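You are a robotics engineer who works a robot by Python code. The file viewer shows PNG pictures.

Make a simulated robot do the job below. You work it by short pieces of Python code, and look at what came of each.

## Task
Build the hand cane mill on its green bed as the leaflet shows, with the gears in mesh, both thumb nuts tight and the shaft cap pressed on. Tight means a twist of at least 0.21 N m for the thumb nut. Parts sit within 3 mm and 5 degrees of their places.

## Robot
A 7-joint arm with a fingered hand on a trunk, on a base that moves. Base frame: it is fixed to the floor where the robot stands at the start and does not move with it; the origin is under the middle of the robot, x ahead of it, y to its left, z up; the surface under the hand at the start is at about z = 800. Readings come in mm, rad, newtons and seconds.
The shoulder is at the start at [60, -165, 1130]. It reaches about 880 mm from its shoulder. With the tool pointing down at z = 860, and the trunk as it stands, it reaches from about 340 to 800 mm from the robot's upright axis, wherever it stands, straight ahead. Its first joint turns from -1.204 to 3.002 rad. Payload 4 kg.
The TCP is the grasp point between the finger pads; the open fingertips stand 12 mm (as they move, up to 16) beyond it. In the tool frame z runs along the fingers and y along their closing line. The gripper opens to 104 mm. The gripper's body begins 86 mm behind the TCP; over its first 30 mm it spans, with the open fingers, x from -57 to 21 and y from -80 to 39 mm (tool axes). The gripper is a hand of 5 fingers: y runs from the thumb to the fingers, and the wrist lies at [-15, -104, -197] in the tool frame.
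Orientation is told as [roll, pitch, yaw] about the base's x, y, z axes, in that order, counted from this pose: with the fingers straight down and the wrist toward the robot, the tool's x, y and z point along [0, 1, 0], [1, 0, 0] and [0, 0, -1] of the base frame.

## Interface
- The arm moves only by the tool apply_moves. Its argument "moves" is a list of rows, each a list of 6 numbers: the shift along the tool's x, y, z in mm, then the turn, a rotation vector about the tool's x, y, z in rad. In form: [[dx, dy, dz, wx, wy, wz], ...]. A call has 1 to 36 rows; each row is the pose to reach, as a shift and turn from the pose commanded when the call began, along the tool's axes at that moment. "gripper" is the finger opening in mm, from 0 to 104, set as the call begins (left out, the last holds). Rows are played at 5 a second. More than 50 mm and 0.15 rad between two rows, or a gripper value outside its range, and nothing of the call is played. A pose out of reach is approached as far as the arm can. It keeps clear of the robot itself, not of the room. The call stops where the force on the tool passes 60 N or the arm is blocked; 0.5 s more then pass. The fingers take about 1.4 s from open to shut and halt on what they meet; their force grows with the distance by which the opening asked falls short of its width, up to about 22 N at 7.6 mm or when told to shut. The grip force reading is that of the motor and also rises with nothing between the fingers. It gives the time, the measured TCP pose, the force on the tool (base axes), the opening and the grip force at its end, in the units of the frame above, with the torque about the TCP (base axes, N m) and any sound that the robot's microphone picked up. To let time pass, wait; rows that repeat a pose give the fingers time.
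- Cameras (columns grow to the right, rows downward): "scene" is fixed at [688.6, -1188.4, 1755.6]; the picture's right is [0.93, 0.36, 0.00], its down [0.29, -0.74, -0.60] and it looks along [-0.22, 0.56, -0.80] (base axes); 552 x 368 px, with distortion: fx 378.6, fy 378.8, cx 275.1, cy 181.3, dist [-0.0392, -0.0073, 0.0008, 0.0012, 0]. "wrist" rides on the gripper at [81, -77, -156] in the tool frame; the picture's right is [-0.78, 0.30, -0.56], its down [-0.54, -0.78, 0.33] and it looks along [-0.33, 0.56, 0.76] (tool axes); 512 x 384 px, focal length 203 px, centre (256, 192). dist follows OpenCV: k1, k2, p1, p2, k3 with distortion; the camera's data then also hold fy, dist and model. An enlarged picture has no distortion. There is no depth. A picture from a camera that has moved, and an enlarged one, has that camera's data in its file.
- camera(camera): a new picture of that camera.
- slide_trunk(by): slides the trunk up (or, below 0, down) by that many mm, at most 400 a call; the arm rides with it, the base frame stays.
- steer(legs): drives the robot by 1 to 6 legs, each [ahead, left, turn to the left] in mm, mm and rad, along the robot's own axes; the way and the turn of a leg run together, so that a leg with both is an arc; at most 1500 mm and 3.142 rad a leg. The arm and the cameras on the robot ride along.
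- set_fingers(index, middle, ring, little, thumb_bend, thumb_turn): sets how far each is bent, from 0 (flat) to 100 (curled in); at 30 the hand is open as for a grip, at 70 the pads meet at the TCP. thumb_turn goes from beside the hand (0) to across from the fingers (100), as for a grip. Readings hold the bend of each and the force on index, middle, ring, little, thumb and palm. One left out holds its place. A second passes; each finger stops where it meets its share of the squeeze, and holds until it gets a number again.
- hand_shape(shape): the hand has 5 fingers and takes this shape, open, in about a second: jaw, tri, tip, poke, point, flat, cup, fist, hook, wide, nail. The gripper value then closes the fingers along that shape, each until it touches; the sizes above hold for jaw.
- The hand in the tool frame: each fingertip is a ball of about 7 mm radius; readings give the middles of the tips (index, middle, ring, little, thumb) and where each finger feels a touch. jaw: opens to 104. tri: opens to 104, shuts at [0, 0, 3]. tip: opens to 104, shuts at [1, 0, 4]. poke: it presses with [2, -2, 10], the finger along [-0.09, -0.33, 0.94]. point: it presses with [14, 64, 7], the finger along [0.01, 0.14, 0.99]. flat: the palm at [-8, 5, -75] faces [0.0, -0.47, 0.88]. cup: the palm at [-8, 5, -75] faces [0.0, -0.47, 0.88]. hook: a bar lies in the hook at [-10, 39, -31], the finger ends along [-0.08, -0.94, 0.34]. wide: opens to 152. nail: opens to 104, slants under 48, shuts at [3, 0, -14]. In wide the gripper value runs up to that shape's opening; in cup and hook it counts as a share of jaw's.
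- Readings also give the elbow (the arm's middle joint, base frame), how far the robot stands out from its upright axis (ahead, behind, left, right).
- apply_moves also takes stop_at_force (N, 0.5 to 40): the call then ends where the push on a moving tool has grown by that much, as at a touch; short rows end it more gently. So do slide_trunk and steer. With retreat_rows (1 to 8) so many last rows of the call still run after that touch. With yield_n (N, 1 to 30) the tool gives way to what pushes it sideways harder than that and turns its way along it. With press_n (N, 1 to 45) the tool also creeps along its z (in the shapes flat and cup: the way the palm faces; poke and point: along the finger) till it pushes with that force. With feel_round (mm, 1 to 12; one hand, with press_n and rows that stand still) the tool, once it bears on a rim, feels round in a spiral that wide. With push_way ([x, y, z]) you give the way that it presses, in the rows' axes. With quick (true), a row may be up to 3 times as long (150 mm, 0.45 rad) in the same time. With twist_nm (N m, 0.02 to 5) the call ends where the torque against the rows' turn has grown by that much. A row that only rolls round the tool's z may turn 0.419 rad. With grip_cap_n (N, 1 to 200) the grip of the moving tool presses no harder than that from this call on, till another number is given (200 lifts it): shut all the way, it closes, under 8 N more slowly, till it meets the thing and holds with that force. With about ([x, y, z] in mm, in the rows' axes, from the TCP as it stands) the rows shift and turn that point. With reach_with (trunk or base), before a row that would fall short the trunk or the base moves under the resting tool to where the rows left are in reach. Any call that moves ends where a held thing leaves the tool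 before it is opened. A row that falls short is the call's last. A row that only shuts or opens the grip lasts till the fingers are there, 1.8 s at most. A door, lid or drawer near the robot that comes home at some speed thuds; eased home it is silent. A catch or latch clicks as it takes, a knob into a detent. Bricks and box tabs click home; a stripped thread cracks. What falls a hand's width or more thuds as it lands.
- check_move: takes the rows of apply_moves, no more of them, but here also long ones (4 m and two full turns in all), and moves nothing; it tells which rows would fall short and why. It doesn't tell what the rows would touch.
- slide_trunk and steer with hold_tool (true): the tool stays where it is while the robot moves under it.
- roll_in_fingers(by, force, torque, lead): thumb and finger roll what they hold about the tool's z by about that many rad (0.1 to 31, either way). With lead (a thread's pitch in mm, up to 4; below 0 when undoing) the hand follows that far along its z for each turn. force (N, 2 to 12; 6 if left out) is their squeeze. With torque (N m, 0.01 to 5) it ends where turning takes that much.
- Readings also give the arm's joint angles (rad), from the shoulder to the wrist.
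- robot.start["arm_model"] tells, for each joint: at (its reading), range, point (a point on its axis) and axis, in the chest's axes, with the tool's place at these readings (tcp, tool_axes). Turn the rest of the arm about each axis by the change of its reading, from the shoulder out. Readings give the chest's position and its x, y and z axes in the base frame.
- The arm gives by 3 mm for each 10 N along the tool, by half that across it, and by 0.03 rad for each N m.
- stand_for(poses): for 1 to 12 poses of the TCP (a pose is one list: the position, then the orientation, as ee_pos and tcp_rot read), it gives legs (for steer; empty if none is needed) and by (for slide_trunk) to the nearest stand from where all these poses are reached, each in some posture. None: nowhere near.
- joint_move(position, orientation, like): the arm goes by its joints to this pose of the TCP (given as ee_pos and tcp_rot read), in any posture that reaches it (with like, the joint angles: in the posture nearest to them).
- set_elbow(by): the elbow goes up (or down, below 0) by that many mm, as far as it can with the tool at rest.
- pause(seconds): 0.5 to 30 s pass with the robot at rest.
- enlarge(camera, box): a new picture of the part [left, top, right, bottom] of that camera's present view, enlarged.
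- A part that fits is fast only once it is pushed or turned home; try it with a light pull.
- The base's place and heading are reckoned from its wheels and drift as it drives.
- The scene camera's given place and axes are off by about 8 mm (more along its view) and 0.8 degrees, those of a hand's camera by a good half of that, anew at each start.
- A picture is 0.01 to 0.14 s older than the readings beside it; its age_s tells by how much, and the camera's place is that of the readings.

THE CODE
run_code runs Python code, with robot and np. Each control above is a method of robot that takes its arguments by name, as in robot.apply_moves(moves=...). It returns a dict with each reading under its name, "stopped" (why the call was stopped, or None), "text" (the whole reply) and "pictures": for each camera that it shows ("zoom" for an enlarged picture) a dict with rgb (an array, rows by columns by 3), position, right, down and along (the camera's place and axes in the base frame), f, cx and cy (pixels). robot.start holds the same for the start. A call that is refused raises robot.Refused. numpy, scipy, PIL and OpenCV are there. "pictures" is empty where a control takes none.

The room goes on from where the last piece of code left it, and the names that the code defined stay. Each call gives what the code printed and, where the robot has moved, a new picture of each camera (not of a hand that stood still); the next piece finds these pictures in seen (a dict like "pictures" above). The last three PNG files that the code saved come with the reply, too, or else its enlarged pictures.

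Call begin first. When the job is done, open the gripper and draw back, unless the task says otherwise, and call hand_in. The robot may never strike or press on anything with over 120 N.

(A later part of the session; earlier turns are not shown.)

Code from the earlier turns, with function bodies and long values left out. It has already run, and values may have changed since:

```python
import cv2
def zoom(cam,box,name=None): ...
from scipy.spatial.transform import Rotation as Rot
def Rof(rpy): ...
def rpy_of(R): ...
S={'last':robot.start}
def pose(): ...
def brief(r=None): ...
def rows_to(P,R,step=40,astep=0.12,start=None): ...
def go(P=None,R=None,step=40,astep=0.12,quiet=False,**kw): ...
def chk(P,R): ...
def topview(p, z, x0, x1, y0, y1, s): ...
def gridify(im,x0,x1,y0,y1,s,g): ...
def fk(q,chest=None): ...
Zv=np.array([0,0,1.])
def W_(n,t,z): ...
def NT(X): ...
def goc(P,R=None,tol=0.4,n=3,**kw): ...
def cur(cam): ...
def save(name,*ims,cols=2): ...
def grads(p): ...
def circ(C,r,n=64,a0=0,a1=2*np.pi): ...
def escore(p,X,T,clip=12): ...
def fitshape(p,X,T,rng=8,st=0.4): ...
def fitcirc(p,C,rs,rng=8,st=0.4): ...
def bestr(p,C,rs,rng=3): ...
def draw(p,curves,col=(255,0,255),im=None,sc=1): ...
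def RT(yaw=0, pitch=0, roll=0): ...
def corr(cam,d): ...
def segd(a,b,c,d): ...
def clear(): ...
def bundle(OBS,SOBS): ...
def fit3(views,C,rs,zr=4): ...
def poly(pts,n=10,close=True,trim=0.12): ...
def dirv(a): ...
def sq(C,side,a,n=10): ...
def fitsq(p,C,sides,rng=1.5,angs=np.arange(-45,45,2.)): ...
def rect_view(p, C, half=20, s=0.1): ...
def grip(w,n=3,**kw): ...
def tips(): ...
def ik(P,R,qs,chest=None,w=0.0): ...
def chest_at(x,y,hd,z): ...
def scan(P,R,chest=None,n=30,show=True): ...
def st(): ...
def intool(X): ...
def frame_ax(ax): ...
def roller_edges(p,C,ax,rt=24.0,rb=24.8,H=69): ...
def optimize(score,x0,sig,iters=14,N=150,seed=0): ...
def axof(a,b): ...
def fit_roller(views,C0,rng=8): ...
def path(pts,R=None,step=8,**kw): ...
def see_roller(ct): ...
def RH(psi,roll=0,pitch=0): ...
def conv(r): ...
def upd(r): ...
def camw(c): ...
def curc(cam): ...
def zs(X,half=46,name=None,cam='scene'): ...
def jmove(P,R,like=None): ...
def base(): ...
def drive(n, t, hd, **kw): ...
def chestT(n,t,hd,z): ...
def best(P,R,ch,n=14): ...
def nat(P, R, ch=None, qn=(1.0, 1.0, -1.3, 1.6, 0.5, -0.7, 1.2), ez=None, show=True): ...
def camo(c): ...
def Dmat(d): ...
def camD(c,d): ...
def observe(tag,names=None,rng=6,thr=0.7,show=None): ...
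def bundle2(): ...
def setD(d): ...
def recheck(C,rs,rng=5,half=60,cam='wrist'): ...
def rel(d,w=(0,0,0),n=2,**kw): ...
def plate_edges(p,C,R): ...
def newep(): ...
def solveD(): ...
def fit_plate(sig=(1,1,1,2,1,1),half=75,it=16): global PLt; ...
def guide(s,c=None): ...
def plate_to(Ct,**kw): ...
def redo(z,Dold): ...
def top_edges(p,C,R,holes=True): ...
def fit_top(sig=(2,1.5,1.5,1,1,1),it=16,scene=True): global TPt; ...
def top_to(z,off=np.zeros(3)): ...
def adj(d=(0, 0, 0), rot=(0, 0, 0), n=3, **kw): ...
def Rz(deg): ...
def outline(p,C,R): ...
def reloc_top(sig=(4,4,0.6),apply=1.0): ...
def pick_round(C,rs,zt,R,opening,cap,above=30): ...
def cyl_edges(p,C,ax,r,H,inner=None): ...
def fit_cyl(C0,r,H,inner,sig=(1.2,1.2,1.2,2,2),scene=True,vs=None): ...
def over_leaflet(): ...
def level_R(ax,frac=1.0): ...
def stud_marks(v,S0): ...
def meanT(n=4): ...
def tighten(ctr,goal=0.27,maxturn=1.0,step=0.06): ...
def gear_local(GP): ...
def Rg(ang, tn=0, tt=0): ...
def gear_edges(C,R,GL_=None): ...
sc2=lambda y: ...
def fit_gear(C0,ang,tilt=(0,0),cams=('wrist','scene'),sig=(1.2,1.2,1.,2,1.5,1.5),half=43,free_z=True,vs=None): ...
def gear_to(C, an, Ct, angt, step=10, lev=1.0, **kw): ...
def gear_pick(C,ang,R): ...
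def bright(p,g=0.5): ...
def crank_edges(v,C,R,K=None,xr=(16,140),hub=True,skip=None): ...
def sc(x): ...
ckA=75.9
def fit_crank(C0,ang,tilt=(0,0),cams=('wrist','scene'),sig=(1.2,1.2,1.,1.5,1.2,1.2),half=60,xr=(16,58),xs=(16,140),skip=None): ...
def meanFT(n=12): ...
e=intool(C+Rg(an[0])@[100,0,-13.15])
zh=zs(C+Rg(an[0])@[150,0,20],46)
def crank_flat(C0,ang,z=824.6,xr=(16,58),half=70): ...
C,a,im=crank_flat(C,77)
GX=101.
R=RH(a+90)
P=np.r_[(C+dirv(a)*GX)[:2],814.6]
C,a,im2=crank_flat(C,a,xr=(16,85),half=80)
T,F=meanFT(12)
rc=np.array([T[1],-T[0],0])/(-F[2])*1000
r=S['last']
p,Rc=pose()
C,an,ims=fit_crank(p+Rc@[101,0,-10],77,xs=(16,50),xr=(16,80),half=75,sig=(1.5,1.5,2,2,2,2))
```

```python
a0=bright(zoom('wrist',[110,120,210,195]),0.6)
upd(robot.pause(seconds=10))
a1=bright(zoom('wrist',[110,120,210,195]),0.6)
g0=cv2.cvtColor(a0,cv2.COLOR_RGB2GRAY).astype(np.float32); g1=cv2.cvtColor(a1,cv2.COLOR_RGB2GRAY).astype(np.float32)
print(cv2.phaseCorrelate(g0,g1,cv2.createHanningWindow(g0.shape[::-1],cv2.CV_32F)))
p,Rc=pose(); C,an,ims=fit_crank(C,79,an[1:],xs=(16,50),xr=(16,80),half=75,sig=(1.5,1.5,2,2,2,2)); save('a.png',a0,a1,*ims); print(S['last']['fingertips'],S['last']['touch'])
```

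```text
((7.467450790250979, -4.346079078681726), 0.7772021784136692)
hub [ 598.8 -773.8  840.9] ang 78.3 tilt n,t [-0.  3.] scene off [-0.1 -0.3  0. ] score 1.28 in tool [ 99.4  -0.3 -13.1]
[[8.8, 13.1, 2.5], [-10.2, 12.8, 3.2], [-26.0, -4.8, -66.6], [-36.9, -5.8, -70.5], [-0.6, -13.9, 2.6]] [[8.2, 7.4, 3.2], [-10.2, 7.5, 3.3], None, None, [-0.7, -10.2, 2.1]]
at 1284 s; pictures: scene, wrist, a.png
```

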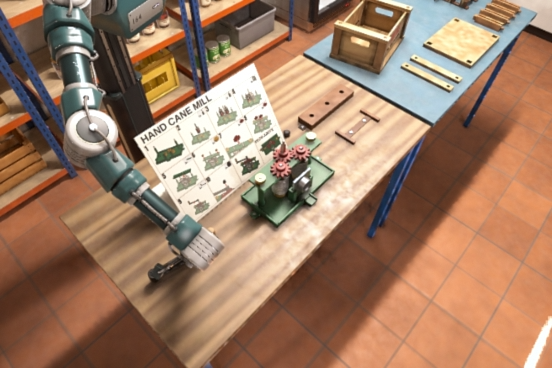

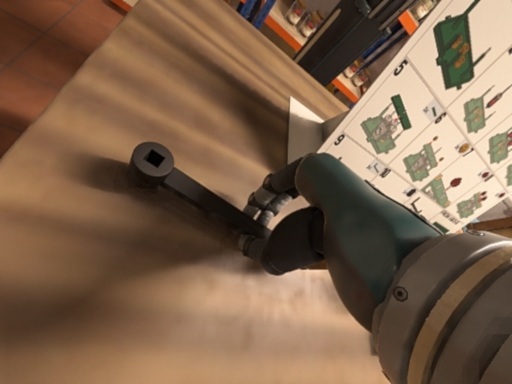

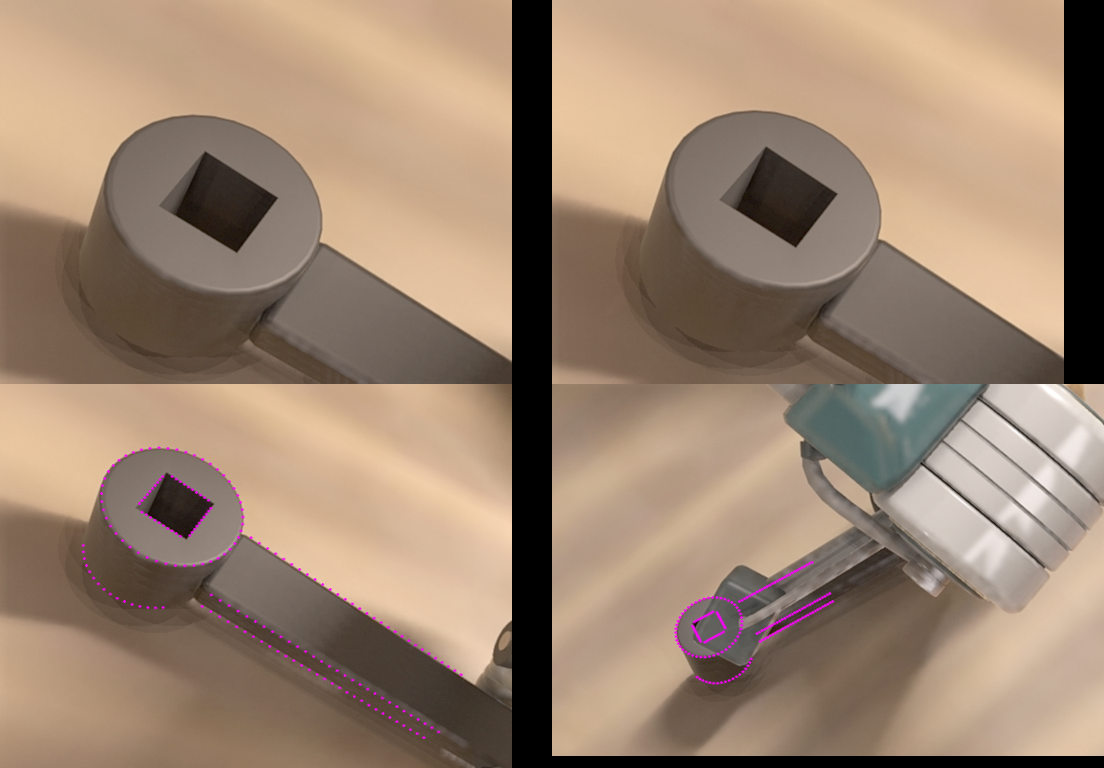

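```python
r=go(np.r_[pose()[0][:2],813.8],step=2.5,stop_at_force=6); r=grip(30,5); upd(robot.pause(seconds=0.5))
C,a,im=crank_flat(W_(597,-774,824.6),77.5,z=823.3,xr=(16,85),half=80); e=intool(C+Rg(a)@[109,0,-13.15]); print(e)
r=rel([e[0],e[1],0],n=4); r=upd(robot.pause(seconds=0.5)); brief(r); print(r['touch'])
C2,a2,im2=crank_flat(C,a,z=823.3,xr=(16,90),half=85); print(intool(C2+Rg(a2)@[109,0,-13.15]))
save('a.png',im,im2)
```

```text
t 1285.3 pos [327.0, -856.7, 813.3] rot [0.001, -0.004, 2.5428] F [-0.1, -1.0, -2.6] T [0.04, -0.03, 0.05] w 13.7 gf 22.0 ff [9.4, 10.2, 0.0, 0.0, 19.4, 0.1] stop None
t 1287.3 pos [326.8, -856.6, 813.0] rot [0.001, -0.002, 2.5428] F [-0.2, 0.3, 0.9] T [0.02, -0.03, -0.03] w 29.8 gf 0.1 ff [0.0, 0.1, 0.0, 0.1, 0.0, 0.0] stop None
flat [ 598.7 -773.8  823.3] 78.2 0.84
[-8.5  0.7  2.8]
t 1288.9 pos [329.8, -850.2, 813.4] rot [0.001, -0.002, 2.5428] F [0.4, 0.5, -0.4] T [-0.02, 0.0, -0.02] w 29.8 gf 0.1 ff [0.0, 0.0, 0.1, 0.0, 0.0, 0.0] stop None
t 1289.4 pos [329.7, -850.0, 813.3] rot [0.001, -0.002, 2.5428] F [0.1, 1.1, -0.5] T [0.07, 0.0, 0.03] w 29.8 gf 0.0 ff [0.0, 0.1, 0.0, 0.0, 0.0, 0.0] stop None
Traceback (most recent call last):
  File "code173", line 3, in <module>
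    r=rel([e[0],e[1],0],n=4); r=upd(robot.pause(seconds=0.5)); brief(r); print(r['touch'])
                                                                               ~^^^^^^^^^
KeyError: 'touch'
at 1289 s; pictures: scene, wrist, 1914_zoom.png
```

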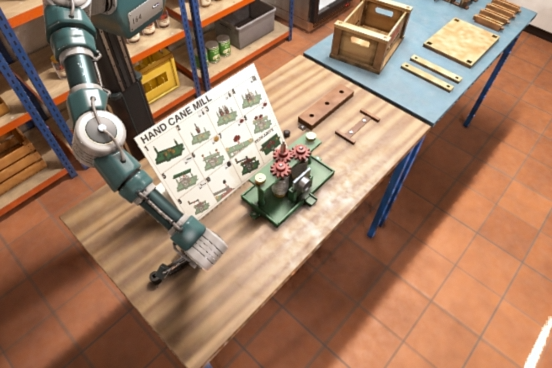

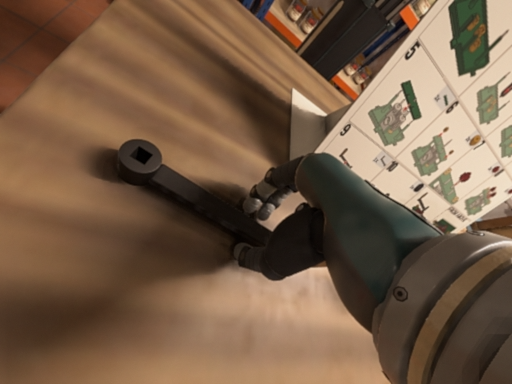

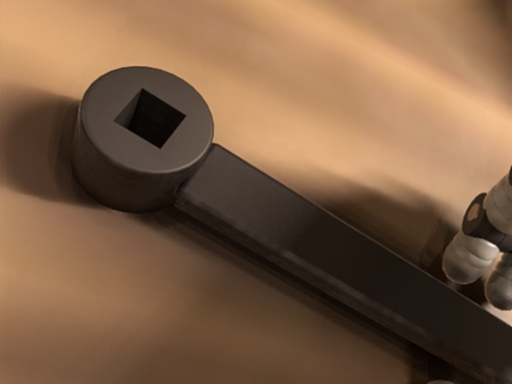

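```python
C2,a2,im2=crank_flat(C,a,z=823.3,xr=(16,90),half=85); e=intool(C2+Rg(a2)@[109.5,0,-13.15]); print(e)
if abs(e[0])>0.8 or abs(e[1])>1.2: rel([e[0],e[1],0])
r=grip(0,6,grip_cap_n=200); print(r['fingertips'],r.get('touch'))
go(pose()[0]+[0,0,16],step=3); a0=bright(zoom('wrist',[100,120,200,195]),0.6)
T,F=meanFT(16); rc=np.array([T[1],-T[0],0])/(-F[2])*1000; print(T.round(3).tolist(),F,'com along arm',rc@dirv(ckA),'across',rc@dirv(ckA+90)); r=S['last']; brief(r); print(r['fingertips'],r.get('touch'))
a1=bright(zoom('wrist',[100,120,200,195]),0.6)
g0=cv2.cvtColor(a0,cv2.COLOR_RGB2GRAY).astype(np.float32); g1=cv2.cvtColor(a1,cv2.COLOR_RGB2GRAY).astype(np.float32)
print(cv2.phaseCorrelate(g0,g1,cv2.createHanningWindow(g0.shape[::-1],cv2.CV_32F)))
p,Rc=pose(); C,an,ims=fit_crank(p+Rc@[109,0,-10],78,xs=(16,50),xr=(16,90),half=80,sig=(1.5,1.5,2,2,2,2)); save('a.png',a0,a1,*ims)
```

```text
flat [ 598.  -774.9  823.3] 78.2 0.84
[-0.6 -0.2  3.1]
t 1291.6 pos [330.2, -850.1, 813.0] rot [-0.001, -0.002, 2.5398] F [1.1, 0.5, 0.7] T [0.02, -0.05, -0.02] w 10.1 gf 22.2 ff [11.9, 9.5, 0.0, 0.2, 21.9, 0.1] stop None
[[10.0, 11.1, 4.5], [-7.4, 12.2, 4.0], [-25.1, -5.4, -65.0], [-36.2, -6.1, -70.4], [-0.5, -15.7, 3.5]] [[9.3, 8.4, 4.6], [-7.8, 8.3, 3.8], None, None, [-0.2, -10.1, 3.4]]
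t 1293.1 pos [330.2, -847.8, 831.5] rot [-0.001, -0.002, 2.5418] F [0.0, -0.3, -3.8] T [-0.03, 0.0, 0.02] w 10.0 gf 21.6 ff [11.2, 10.1, 0.0, 0.1, 21.3, 0.0] stop None
[0.004, 0.015, -0.007] [-0.1 -0.  -3.3] com along arm 1.5632773147636536 across -4.4138648260384326
t 1301.3 pos [330.4, -847.5, 831.2] rot [-0.001, -0.002, 2.5418] F [0.0, 0.1, -2.8] T [0.01, 0.02, -0.02] w 9.7 gf 21.7 ff [11.8, 9.5, 0.1, 0.1, 21.3, 0.0] stop None
[[9.8, 11.6, 4.1], [-7.4, 12.2, 4.0], [-25.0, -4.8, -66.5], [-37.4, -5.1, -70.8], [-0.5, -15.7, 3.5]] [[8.7, 8.0, 4.0], [-7.9, 8.1, 4.2], None, None, [-0.4, -9.5, 3.1]]
((8.556642911032611, -13.275286494876951), 0.387227161321789)
hub [ 597.6 -774.   842.8] ang 78.2 tilt n,t [-0.1  1.5] scene off [ 0.6  1.2 -0.3] score 1.37 in tool [110.6  -2.  -11.7]
at 1301 s; pictures: scene, wrist, a.png
```

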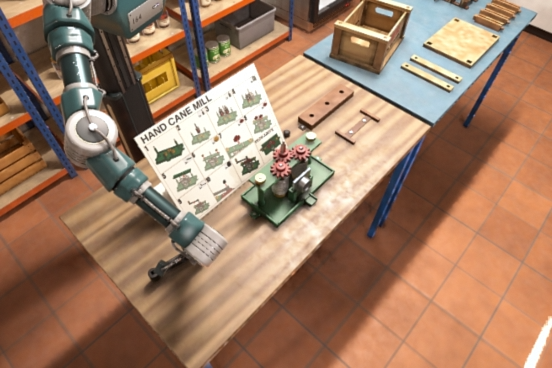

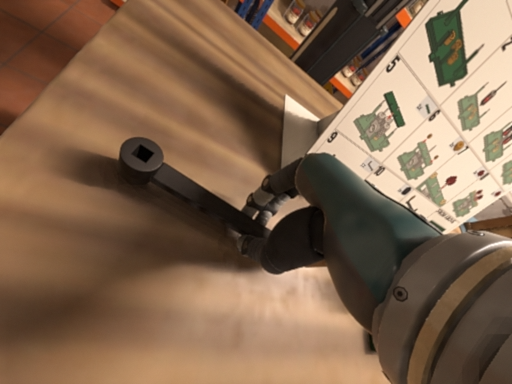

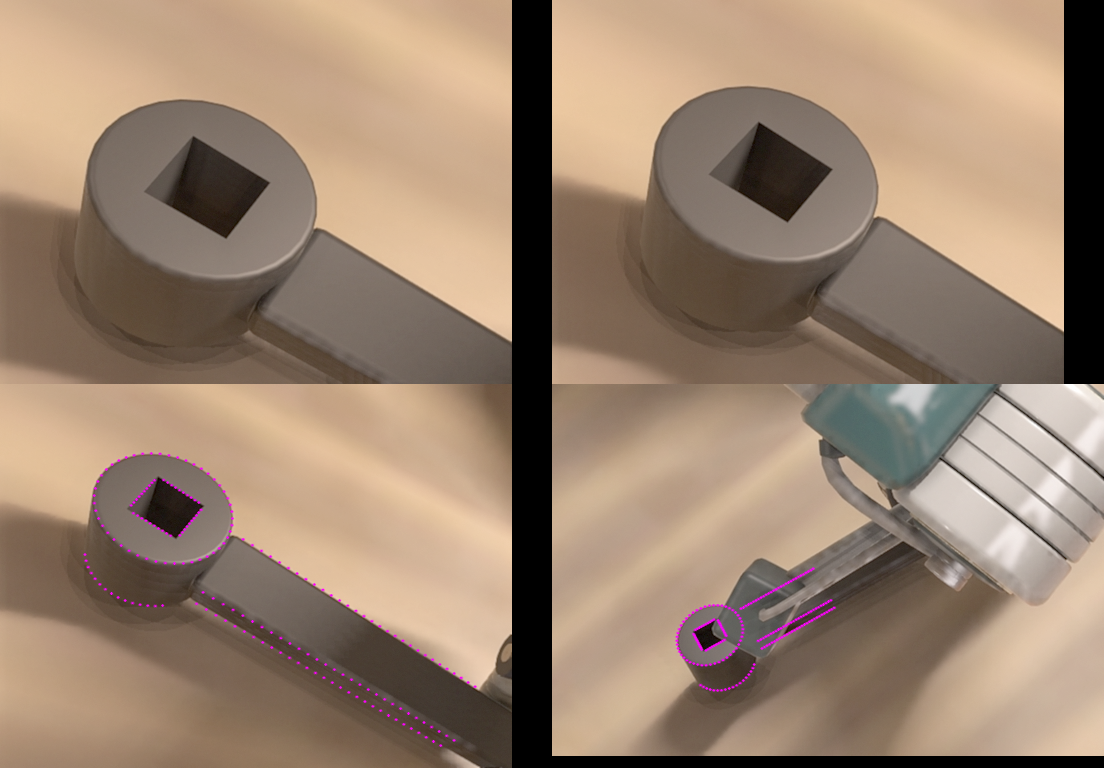

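```python
def creep(sec,box=[100,120,200,195]):
    a0=bright(zoom('wrist',box),0.6); upd(robot.pause(seconds=sec)); a1=bright(zoom('wrist',box),0.6)
    g0=cv2.cvtColor(a0,cv2.COLOR_RGB2GRAY).astype(np.float32); g1=cv2.cvtColor(a1,cv2.COLOR_RGB2GRAY).astype(np.float32)
    print(cv2.phaseCorrelate(g0,g1,cv2.createHanningWindow(g0.shape[::-1],cv2.CV_32F))); r=S['last']; print(r['finger forces'],r['fingertips'],r.get('touch'),r['width']); return a0,a1
a=creep(8); b=creep(8); save('a.png',*a,*b)
```

```text
((-3.2128325908228703, 6.281677922863793), 0.769360592123121)
[11.1, 9.7, 0.0, 0.1, 20.9, 0.0] [[9.8, 11.6, 4.1], [-7.4, 12.2, 4.0], [-25.0, -4.8, -66.5], [-37.4, -5.1, -70.8], [-0.5, -15.7, 3.5]] [[9.2, 7.9, 4.7], [-7.8, 7.2, 4.3], None, None, [-0.4, -9.7, 2.6]] 9.7
((1.3502995780029607, -2.83487056265281), 0.9041282913337151)
[10.8, 9.9, 0.0, 0.2, 20.6, 0.1] [[9.8, 11.6, 4.1], [-7.4, 12.2, 4.0], [-25.0, -4.8, -66.5], [-37.4, -5.1, -70.8], [-0.5, -15.7, 3.5]] [[9.2, 8.1, 3.9], [-7.9, 7.8, 4.1], None, None, [-0.3, -9.5, 3.6]] 9.5
at 1317 s; pictures: scene, wrist, a.png
```

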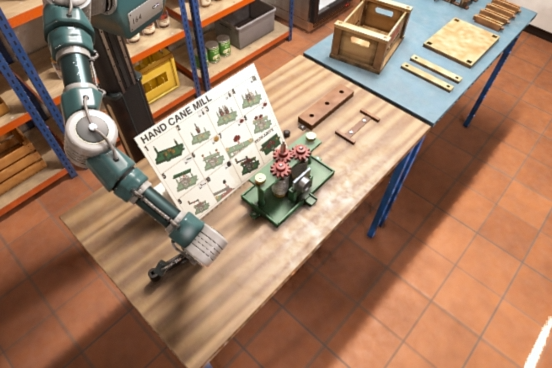

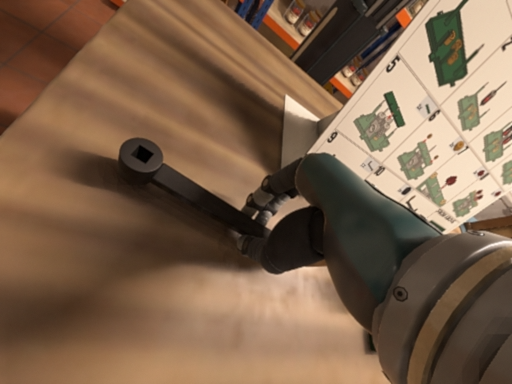

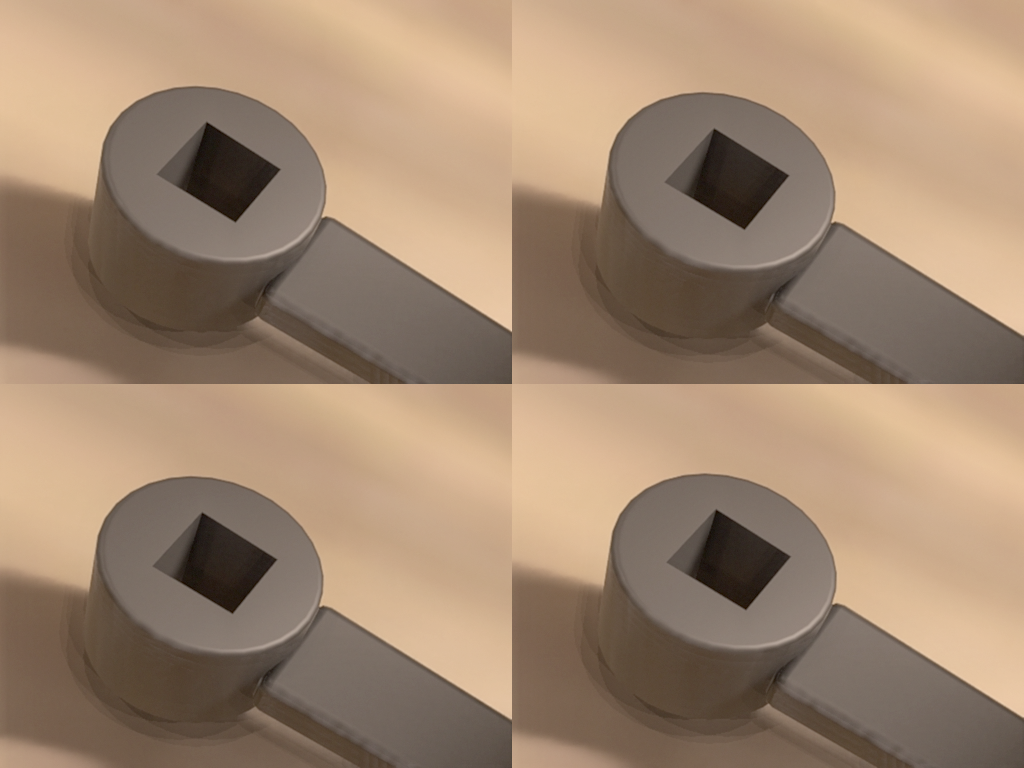

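```python
def spath(pts,R,n,**kw):
    p,Rc=pose(); pts=np.vstack([p]+[np.asarray(x,float) for x in pts]); L=np.r_[0,np.cumsum(np.linalg.norm(np.diff(pts,axis=0),axis=1))]
    w=Rot.from_matrix(Rc.T@R).as_rotvec(); u=np.arange(1,n+1)/n; u=u*u*(3-2*u)
    rows=[list(map(float,np.r_[Rc.T@(np.array([np.interp(x*L[-1],L,pts[:,k]) for k in range(3)])-p),w*x])) for x in u]
    print(robot.check_move(moves=rows)['text'].split('\n')[0])
    r=upd(robot.apply_moves(moves=rows,**kw)); brief(r); st(); return r
spath([W_(622,-670,865),W_(630,-710,880)],RH(150),16)
spath([W_(640,-720,880)],RH(85),26)
p,Rc=pose(); C,an,ims=fit_crank(p+Rc@[110,-1.5,-11],-4,xs=(16,50),xr=(16,90),half=80,sig=(1.5,1.5,2,2,2,2)); save('a.png',*ims)
```

```text
every row is in reach
t 1320.8 pos [324.4, -895.9, 880.6] rot [0.004, 0.001, 2.2438] F [-0.1, -0.1, -3.3] T [0.02, -0.01, 0.0] w 9.0 gf 21.9 ff [11.0, 9.3, 0.0, 0.0, 20.2, 0.0] stop None
q [1.138, 0.885, -1.588, 0.738, 2.005, -1.669, -2.583] {'fore': 209, 'upper': 194, 'cam': 344, 'elbow': array([ 438., -756., 1217.]), 'chest': 1314.6} []
every row is in reach
t 1326.4 pos [326.3, -904.5, 879.0] rot [-0.001, 0.0, 1.1018] F [0.6, 0.1, -3.5] T [-0.01, 0.01, 0.02] w 9.0 gf 22.2 ff [10.8, 10.2, 0.0, 0.0, 21.1, 0.0] stop None
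q [0.955, 1.206, -1.463, 1.1, 2.342, -1.028, -1.737] {'fore': 256, 'upper': 250, 'cam': 243, 'elbow': array([ 362., -839., 1239.]), 'chest': 1315.9} []
hub [ 530.6 -717.8  894.5] ang -1.2 tilt n,t [2.9 1.9] scene off [-0.4 -1.5  0.9] score 1.56 in tool [106.3  -7.3 -15.6]
at 1326 s; pictures: scene, wrist, a.png
```

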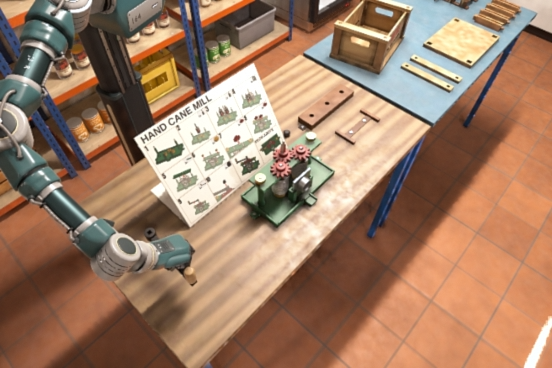

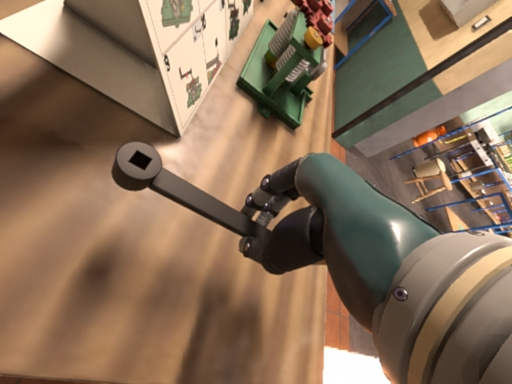

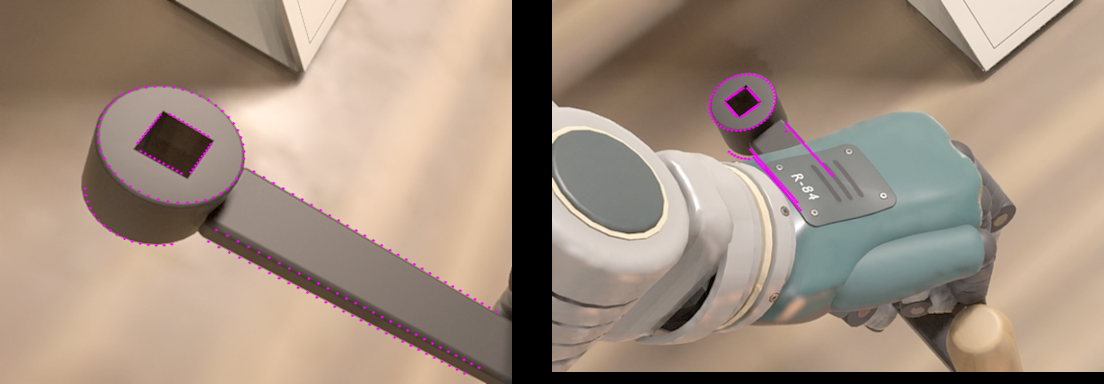

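```python
spath([W_(645,-720,885)],RH(45),20)
spath([W_(645,-720,890)],RH(0),20); r=upd(robot.pause(seconds=1)); print(r['fingertips'],r.get('touch'))
p,Rc=pose(); C,an,ims=fit_crank(p+Rc@[107,-5,-15],-87,tilt=(0,-2),xs=(16,80),xr=(16,90),half=80,sig=(2.5,2.5,2,2,2,2)); save('a.png',*ims)
```

```text
every row is in reach
t 1330.6 pos [334.8, -905.6, 884.6] rot [0.0, -0.005, 0.4068] F [0.3, 0.4, -4.3] T [0.01, 0.01, 0.0] w 9.8 gf 22.0 ff [11.8, 9.4, 0.0, 0.0, 21.4, 0.0] stop None
q [0.941, 1.368, -1.538, 1.433, 2.152, -0.45, -0.949] {'fore': 247, 'upper': 279, 'cam': 182, 'elbow': array([ 323., -867., 1265.]), 'chest': 1315.9} []
every row is in reach
t 1335.0 pos [332.7, -908.1, 891.8] rot [0.001, -0.001, -0.3762] F [0.7, 0.3, -3.0] T [-0.01, -0.02, 0.01] w 9.6 gf 22.0 ff [12.6, 9.4, 0.1, 0.1, 22.1, 0.1] stop None
q [0.993, 1.41, -1.62, 1.723, 0.611, -0.56, 1.199] {'fore': 192, 'upper': 285, 'cam': 183, 'elbow': array([ 317., -874., 1276.]), 'chest': 1315.4} []
[[9.6, 11.2, 3.9], [-10.4, 12.3, 4.0], [-25.0, -4.8, -66.5], [-37.4, -5.1, -70.8], [-0.2, -15.5, 2.6]] [[9.2, 6.8, 4.8], [-9.9, 8.3, 3.7], None, None, [-0.1, -10.9, 2.3]]
hub [ 634.7 -611.7  905.7] ang -85.1 tilt n,t [ 0.7 -2. ] scene off [-1.   0.1  0.4] score 1.71 in tool [110.8  -9.4 -13.5]
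at 1336 s; pictures: scene, wrist, a.png
```

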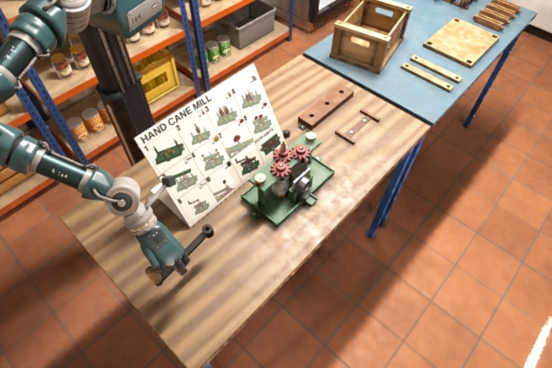

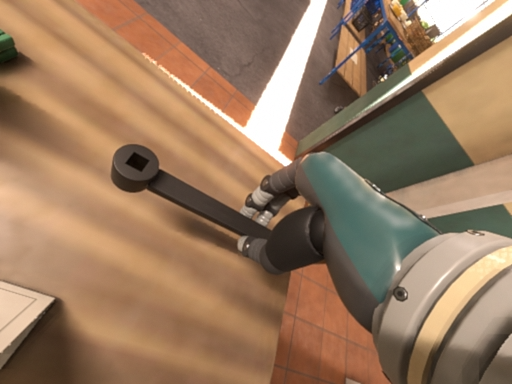

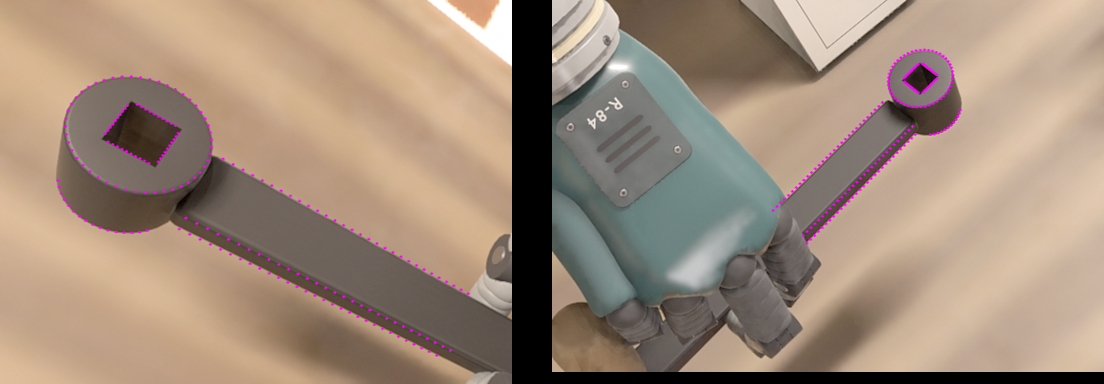

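```python
r=upd(robot.slide_trunk(by=76,stop_at_force=15)); brief(r); st()
spath([W_(640,-700,1030),W_(625,-560,1040),W_(618,-425,1035)],RH(-4),34); r=upd(robot.pause(seconds=1)); print(r['fingertips'],r.get('touch'))
p,Rc=pose(); C,an,ims=fit_crank(p+Rc@[110,-8,-14],-89,tilt=(0.7,-2),xs=(16,80),xr=(16,90),half=80,sig=(2.5,2.5,2,2,2,2)); save('a.png',*ims)
```

```text
t 1341.4 pos [331.5, -908.9, 966.5] rot [-0.001, -0.001, -0.3762] F [0.3, 0.0, -3.4] T [0.01, -0.04, 0.0] w 8.8 gf 22.0 ff [12.0, 9.1, 0.0, 0.0, 21.1, 0.1] stop None
q [1.051, 1.414, -1.674, 1.728, 0.621, -0.56, 1.197] {'fore': 217, 'upper': 345, 'cam': 190, 'elbow': array([ 313., -875., 1349.]), 'chest': 1386.4} []
every row is in reach
t 1348.6 pos [418.5, -621.9, 1035.4] rot [0.001, 0.002, -0.4452] F [-0.4, -0.1, -3.3] T [0.01, 0.01, 0.02] w 8.8 gf 22.3 ff [12.7, 8.4, 0.1, 0.0, 21.2, 0.0] stop None
q [1.196, 0.822, -1.595, 1.967, 0.557, -1.396, 1.625] {'fore': 206, 'upper': 258, 'cam': 202, 'elbow': array([ 449., -738., 1297.]), 'chest': 1386.6} []
[[10.1, 10.9, 3.5], [-7.8, 11.9, 4.0], [-25.0, -4.8, -66.5], [-37.4, -5.1, -70.8], [0.4, -15.5, 2.9]] [[9.9, 7.2, 4.1], [-9.0, 8.1, 3.7], None, None, [0.9, -10.9, 2.9]]
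hub [ 619.9 -313.1 1052.7] ang -90.9 tilt n,t [ 1.8 -4.2] scene off [-0.8 -0.3  0.3] score 1.60 in tool [110.1  -6.1 -17. ]
at 1350 s; pictures: scene, wrist, a.png
```

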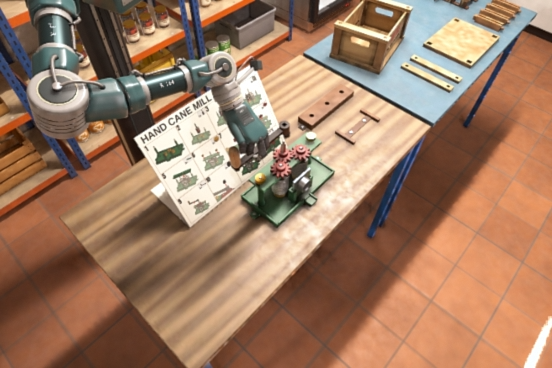

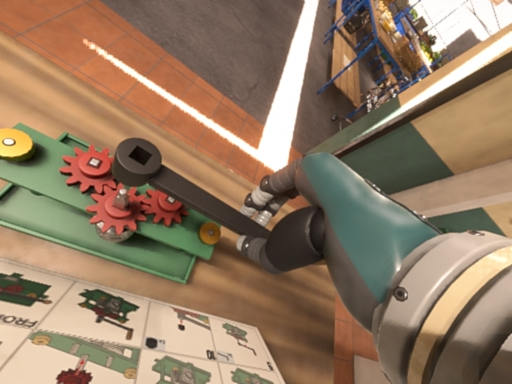

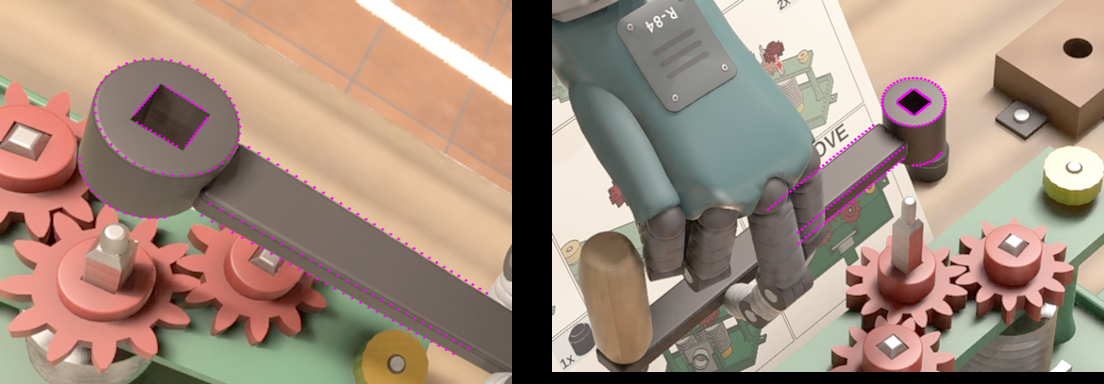

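```python
def fit_ck2(C0,an,sig=(1.5,1.5,1.5,1.2,1.2,1.2)):
    vw=zs(C0+dirv(an[0])*25-[0,0,10],78,cam='wrist'); vc=zs(C0+dirv(an[0])*75-[0,0,8],50)
    def E(v,i,x):
        Cc=x[:3]+(x[6:9] if i else 0); Rr=Rg(*x[3:6])
        if i==0: return crank_edges(v,Cc,Rr,xr=(16,90))
        X,T=crank_edges(v,Cc,Rr,xr=(16,155),skip=(70,128))
        # the handle's sides
        cam=Rr.T@(v['position']-Cc)-[170,0,0]; a0=np.arctan2(cam[1],cam[0]); zz=np.linspace(2,40,12)
        for sg in (1,-1):
            o=np.array([170+HR*np.cos(a0+sg*np.pi/2),HR*np.sin(a0+sg*np.pi/2),0]); X=np.vstack([X,Cc+(o+zz[:,None]*Zv)@Rr.T]); T=np.vstack([T,np.tile(Rr[:,2],(12,1))])
        return X,T
    vs=[vw,vc]
    def sc(x): return sum(escore(v,*E(v,i,x),clip=6).mean() for i,v in enumerate(vs))-0.006*np.sum(x[6:9]**2)
    x,s=max((optimize(sc,np.r_[C0,an,0,0,0],list(sig)+[0.7]*3,iters=20,N=140,seed=k) for k in range(3)),key=lambda a:a[1])
    print('hub',NT(x[:3]),'ang %.1f tilt n,t'%x[3],x[4:6],'scene off',NT(x[6:9]),'score %.2f'%s,'in tool',intool(x[:3]),'bottom',NT(x[:3]+x[6:9]/2-Rg(*x[3:6])[:,2]*26.3))
    return x[:3]+x[6:9]/2,x[3:6],[draw(v,[E(v,i,x)[0]],im=bright(v,0.7)) for i,v in enumerate(vs)]
HR=12.
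C,an,ims=fit_ck2(C,an)
PIN=W_(615.9,-309.9,985.5)
gear_to(C,an,PIN+[0,0,26.3+14],-89.5,tol=1.0,step=4,astep=0.012); st(); upd(robot.pause(seconds=1.5))
C,an,im2=fit_ck2(PIN+[0,0,40.3],(-89.5,0,0)); save('a.png',*ims,*im2)
```

```text
hub [ 619.9 -313.1 1052.5] ang -91.0 tilt n,t [ 1.7 -4.1] scene off [-0.9 -0.3  0.4] score 1.66 in tool [110.2  -6.1 -16.8] bottom [ 618.7 -311.3 1026.5]
t 1353.8 pos [420.0, -620.6, 1017.0] rot [-0.071, -0.038, -0.4192] F [0.7, 0.5, -2.7] T [-0.03, 0.04, -0.01] w 8.8 gf 21.5 ff [13.7, 9.3, 0.0, 0.1, 23.0, 0.0] stop None
q [1.171, 0.775, -1.63, 1.937, 0.478, -1.433, 1.616] {'fore': 185, 'upper': 248, 'cam': 180, 'elbow': array([ 455., -726., 1288.]), 'chest': 1386.6} []
hub [ 612.8 -308.1 1026.4] ang -91.4 tilt n,t [ 4.  -2.9] scene off [-0.1  0.5  0.2] score 0.79 in tool [111.9 -10.7 -18. ] bottom [ 610.9 -306.6 1000.3]
at 1355 s; pictures: scene, wrist, a.png
```

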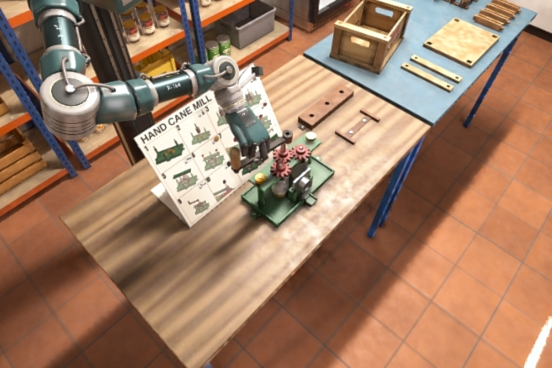

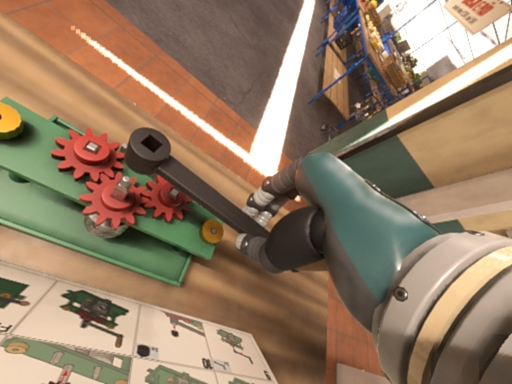

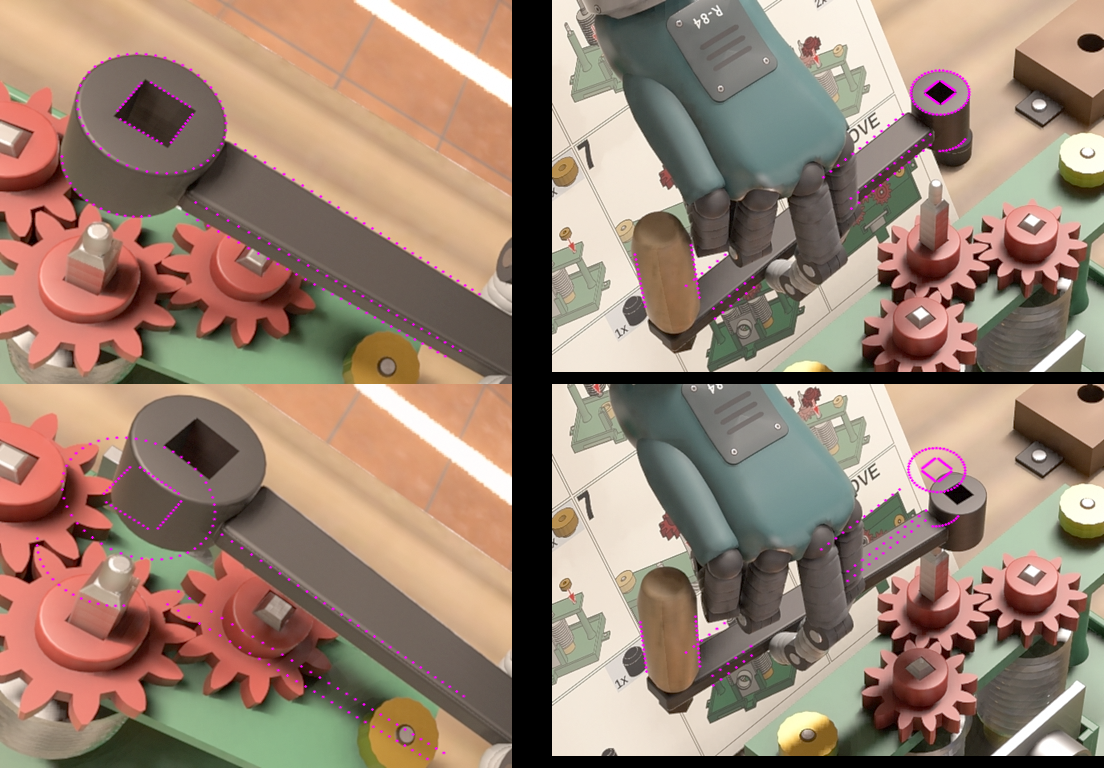

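```python
r=S['last']; print(r['finger forces'],r['fingertips'],r.get('touch'),r['bend'])
C,an,im2=fit_ck2(PIN+W_(17,0,40.3),(-99,0,0),sig=(3,3,2,2,1.5,1.5))
a=creep(2,[100,110,200,185]); b=creep(2,[100,110,200,185]); save('a.png',*im2,a[0],b[1])
```

```text
[13.9, 8.8, 0.1, 0.1, 22.7, 0.1] [[8.5, 12.0, 4.7], [-7.8, 11.9, 4.0], [-25.0, -4.8, -66.5], [-37.4, -5.1, -70.8], [1.2, -14.5, 2.6]] [[9.1, 8.5, 3.9], [-8.1, 6.5, 3.5], None, None, [1.2, -9.8, 2.6]] [65.0, 66.0, 100.0, 100.0, 65.0, 100.0]
hub [ 631.4 -310.7 1025.4] ang -96.4 tilt n,t [1.4 0.8] scene off [-1.2 -0.7  0.5] score 1.69 in tool [110.2   8.  -16.2] bottom [ 630.2 -311.4  999.4]
((-46.50511048529404, 69.31615834769623), 0.21016337086136141)
[12.2, 9.9, 0.0, 0.0, 22.0, 0.0] [[9.3, 11.4, 3.5], [-7.5, 12.3, 4.4], [-25.0, -4.8, -66.5], [-37.4, -5.1, -70.8], [-0.4, -15.1, 2.2]] [[9.0, 6.8, 4.1], [-7.6, 9.0, 3.3], None, None, [-0.8, -10.2, 2.8]] 8.3
((7.667276571578384, -20.29537387692207), 0.40445280882219475)
[13.4, 8.8, 0.0, 0.0, 22.2, 0.0] [[9.3, 11.4, 3.5], [-7.5, 12.3, 4.4], [-25.0, -4.8, -66.5], [-37.4, -5.1, -70.8], [-0.5, -15.6, 3.0]] [[8.4, 7.4, 4.3], [-8.3, 7.7, 3.4], None, None, [0.6, -10.0, 3.3]] 8.7
at 1359 s; pictures: scene, wrist, a.png
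```

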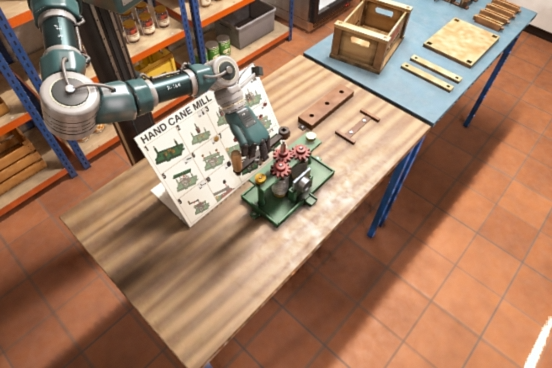

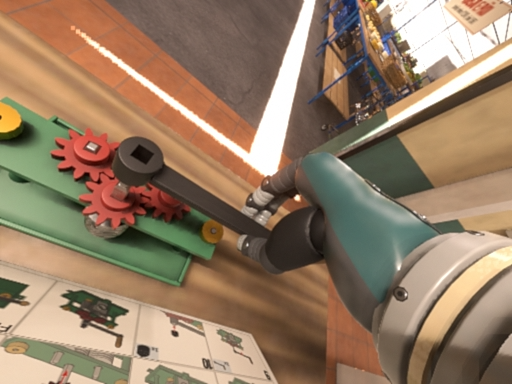

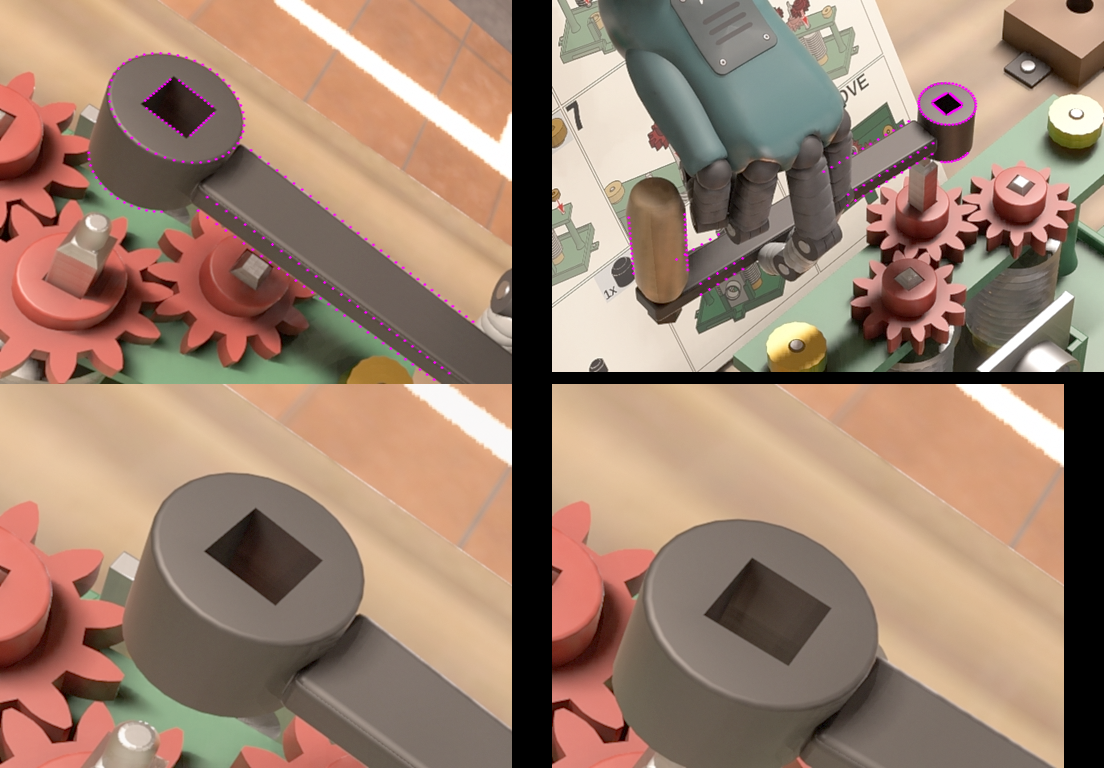

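```python
import time
def hubpx(im,c0=(140,157)):
    g=cv2.GaussianBlur(im.astype(np.float32),(0,0),0.7); 
    m=((g.max(2)<110)&(g.max(2)-g.min(2)<30)).astype(np.uint8); m[:110]=0; m[215:]=0; m[:,:90]=0; m[:,200:]=0
    m=cv2.morphologyEx(m,cv2.MORPH_CLOSE,np.ones((3,3),np.uint8))
    d=cv2.distanceTransform(m,cv2.DIST_L2,5); w=np.maximum(d-(d.max()-3),0); yy,xx=np.indices(d.shape); return np.array([(xx*w).sum(),(yy*w).sum()])/w.sum()
def track(n,dt=0.5):
    out=[]
    for i in range(n):
        if dt>=0.5: r=upd(robot.pause(seconds=dt))
        else: time.sleep(dt)
        c=robot.camera(camera='wrist'); h=hubpx(c['pictures']['wrist']['rgb']); out.append(h); print(c.get('t'),h.round(1),S['last']['finger forces'][:2],S['last']['finger forces'][4])
    return np.array(out)
o=track(16)
```

```text
None [138.4 161.2] [13.4, 8.8] 22.1
None [138.6 161.2] [13.4, 8.8] 22.1
None [138.5 161.2] [13.2, 8.8] 21.9
None [149.4 152.3] [13.2, 8.4] 21.5
None [148.2 153. ] [12.7, 9.2] 22.0
None [146.8 155.5] [11.6, 9.3] 21.0
None [146.  156.7] [11.0, 9.8] 20.8
None [144.1 167.9] [9.7, 11.7] 21.4
None [135.9 169.6] [10.3, 10.6] 20.8
None [136.8 167.6] [10.9, 9.8] 20.8
None [137.6 165. ] [10.9, 10.1] 20.8
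None [137.8 165.1] [10.9, 10.0] 20.8
None [137.6 164.9] [10.8, 10.0] 20.8
None [137.6 164.9] [10.8, 10.0] 21.0
None [137.6 164.9] [10.8, 10.0] 20.7
None [141.9 158.8] [11.8, 10.1] 21.9
at 1367 s; pictures: scene, wrist
```

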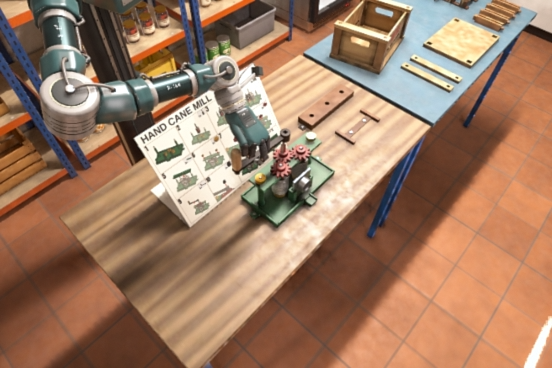

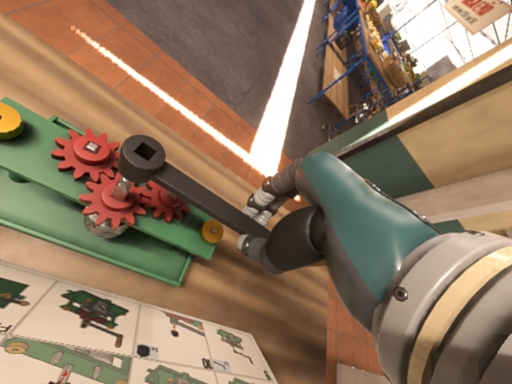

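```python
r=upd(robot.set_fingers(ring=100,little=100)); brief(r); print(r['bend'],r['shape'])
o=track(16)
```

```text
t 1368.3 pos [419.9, -620.3, 1016.8] rot [-0.07, -0.039, -0.4212] F [-0.6, -0.9, -3.0] T [0.02, -0.06, 0.01] w 12.9 gf 21.8 ff [11.8, 10.1, 0.0, 0.1, 21.9, 0.0] stop None
[65.0, 66.0, 100.0, 100.0, 65.0, 100.0] fingers
None [142.  158.5] [11.7, 10.1] 21.9
None [142.  158.5] [11.9, 10.2] 21.9
None [141.9 158.6] [11.8, 10.0] 21.9
None [143. 159.] [11.7, 10.0] 22.0
None [142.  158.5] [11.8, 10.1] 21.9
None [142.  158.4] [11.8, 10.1] 21.8
None [141.9 158.5] [11.8, 10.1] 21.9
None [141.9 158.6] [11.8, 10.1] 21.9
None [142.  158.6] [11.7, 10.0] 22.0
None [142.  158.5] [11.8, 10.1] 21.8
None [142.  158.5] [11.8, 10.2] 21.9
None [141.9 158.5] [11.8, 10.2] 21.9
None [142.  158.4] [11.8, 10.1] 21.9
None [141.9 158.5] [11.8, 10.1] 21.9
None [142.  158.5] [11.8, 10.2] 21.9
None [141.9 158.5] [11.9, 10.1] 21.9
at 1376 s; pictures: scene, wrist
```

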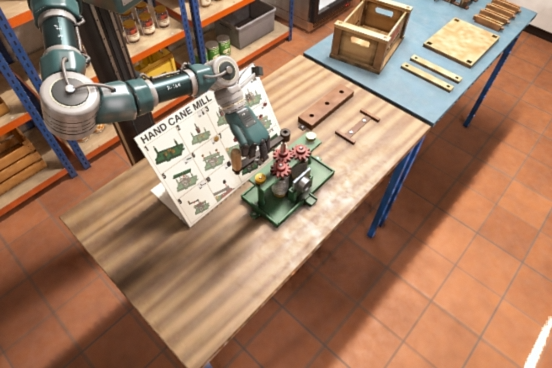

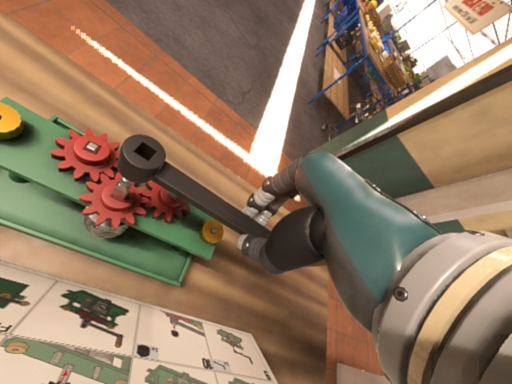

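```python
C,an,ims=fit_ck2(PIN+W_(5,0,40.3),(-92,1,0),sig=(3,3,2,2,1.5,1.5))
gear_to(C,an,PIN+[0,0,26.3+9],-89.5,tol=1.0,step=3,astep=0.012); st(); r=upd(robot.pause(seconds=1.0)); print(r['shape'],r['finger forces'])
C,an,im2=fit_ck2(PIN+[0,0,35.3],(-89.5,0,0),sig=(2.5,2.5,2,1.5,1.5,1.5)); save('a.png',*ims,*im2)
```

```text
hub [ 623.  -310.7 1025.5] ang -92.0 tilt n,t [1.5 1.1] scene off [-0.9 -0.5  0.6] score 1.65 in tool [110.   -0.6 -16.5] bottom [ 621.9 -311.4  999.5]
t 1379.1 pos [420.9, -619.7, 1009.9] rot [-0.052, -0.07, -0.3782] F [-0.6, 0.8, -3.4] T [0.0, 0.03, 0.03] w 12.9 gf 21.7 ff [11.8, 10.1, 0.0, 0.1, 21.9, 0.1] stop None
q [1.157, 0.791, -1.658, 1.944, 0.412, -1.374, 1.628] {'fore': 173, 'upper': 249, 'cam': 169, 'elbow': array([ 450., -728., 1288.]), 'chest': 1387.8} []
fingers [11.8, 10.1, 0.0, 0.1, 22.0, 0.0]
hub [ 619.2 -309.8 1021.2] ang -89.9 tilt n,t [-0.5  0. ] scene off [-1.  -0.6  0. ] score 1.66 in tool [110.    0.  -16.7] bottom [ 618.9 -310.2  994.9]
at 1380 s; pictures: scene, wrist, a.png
```

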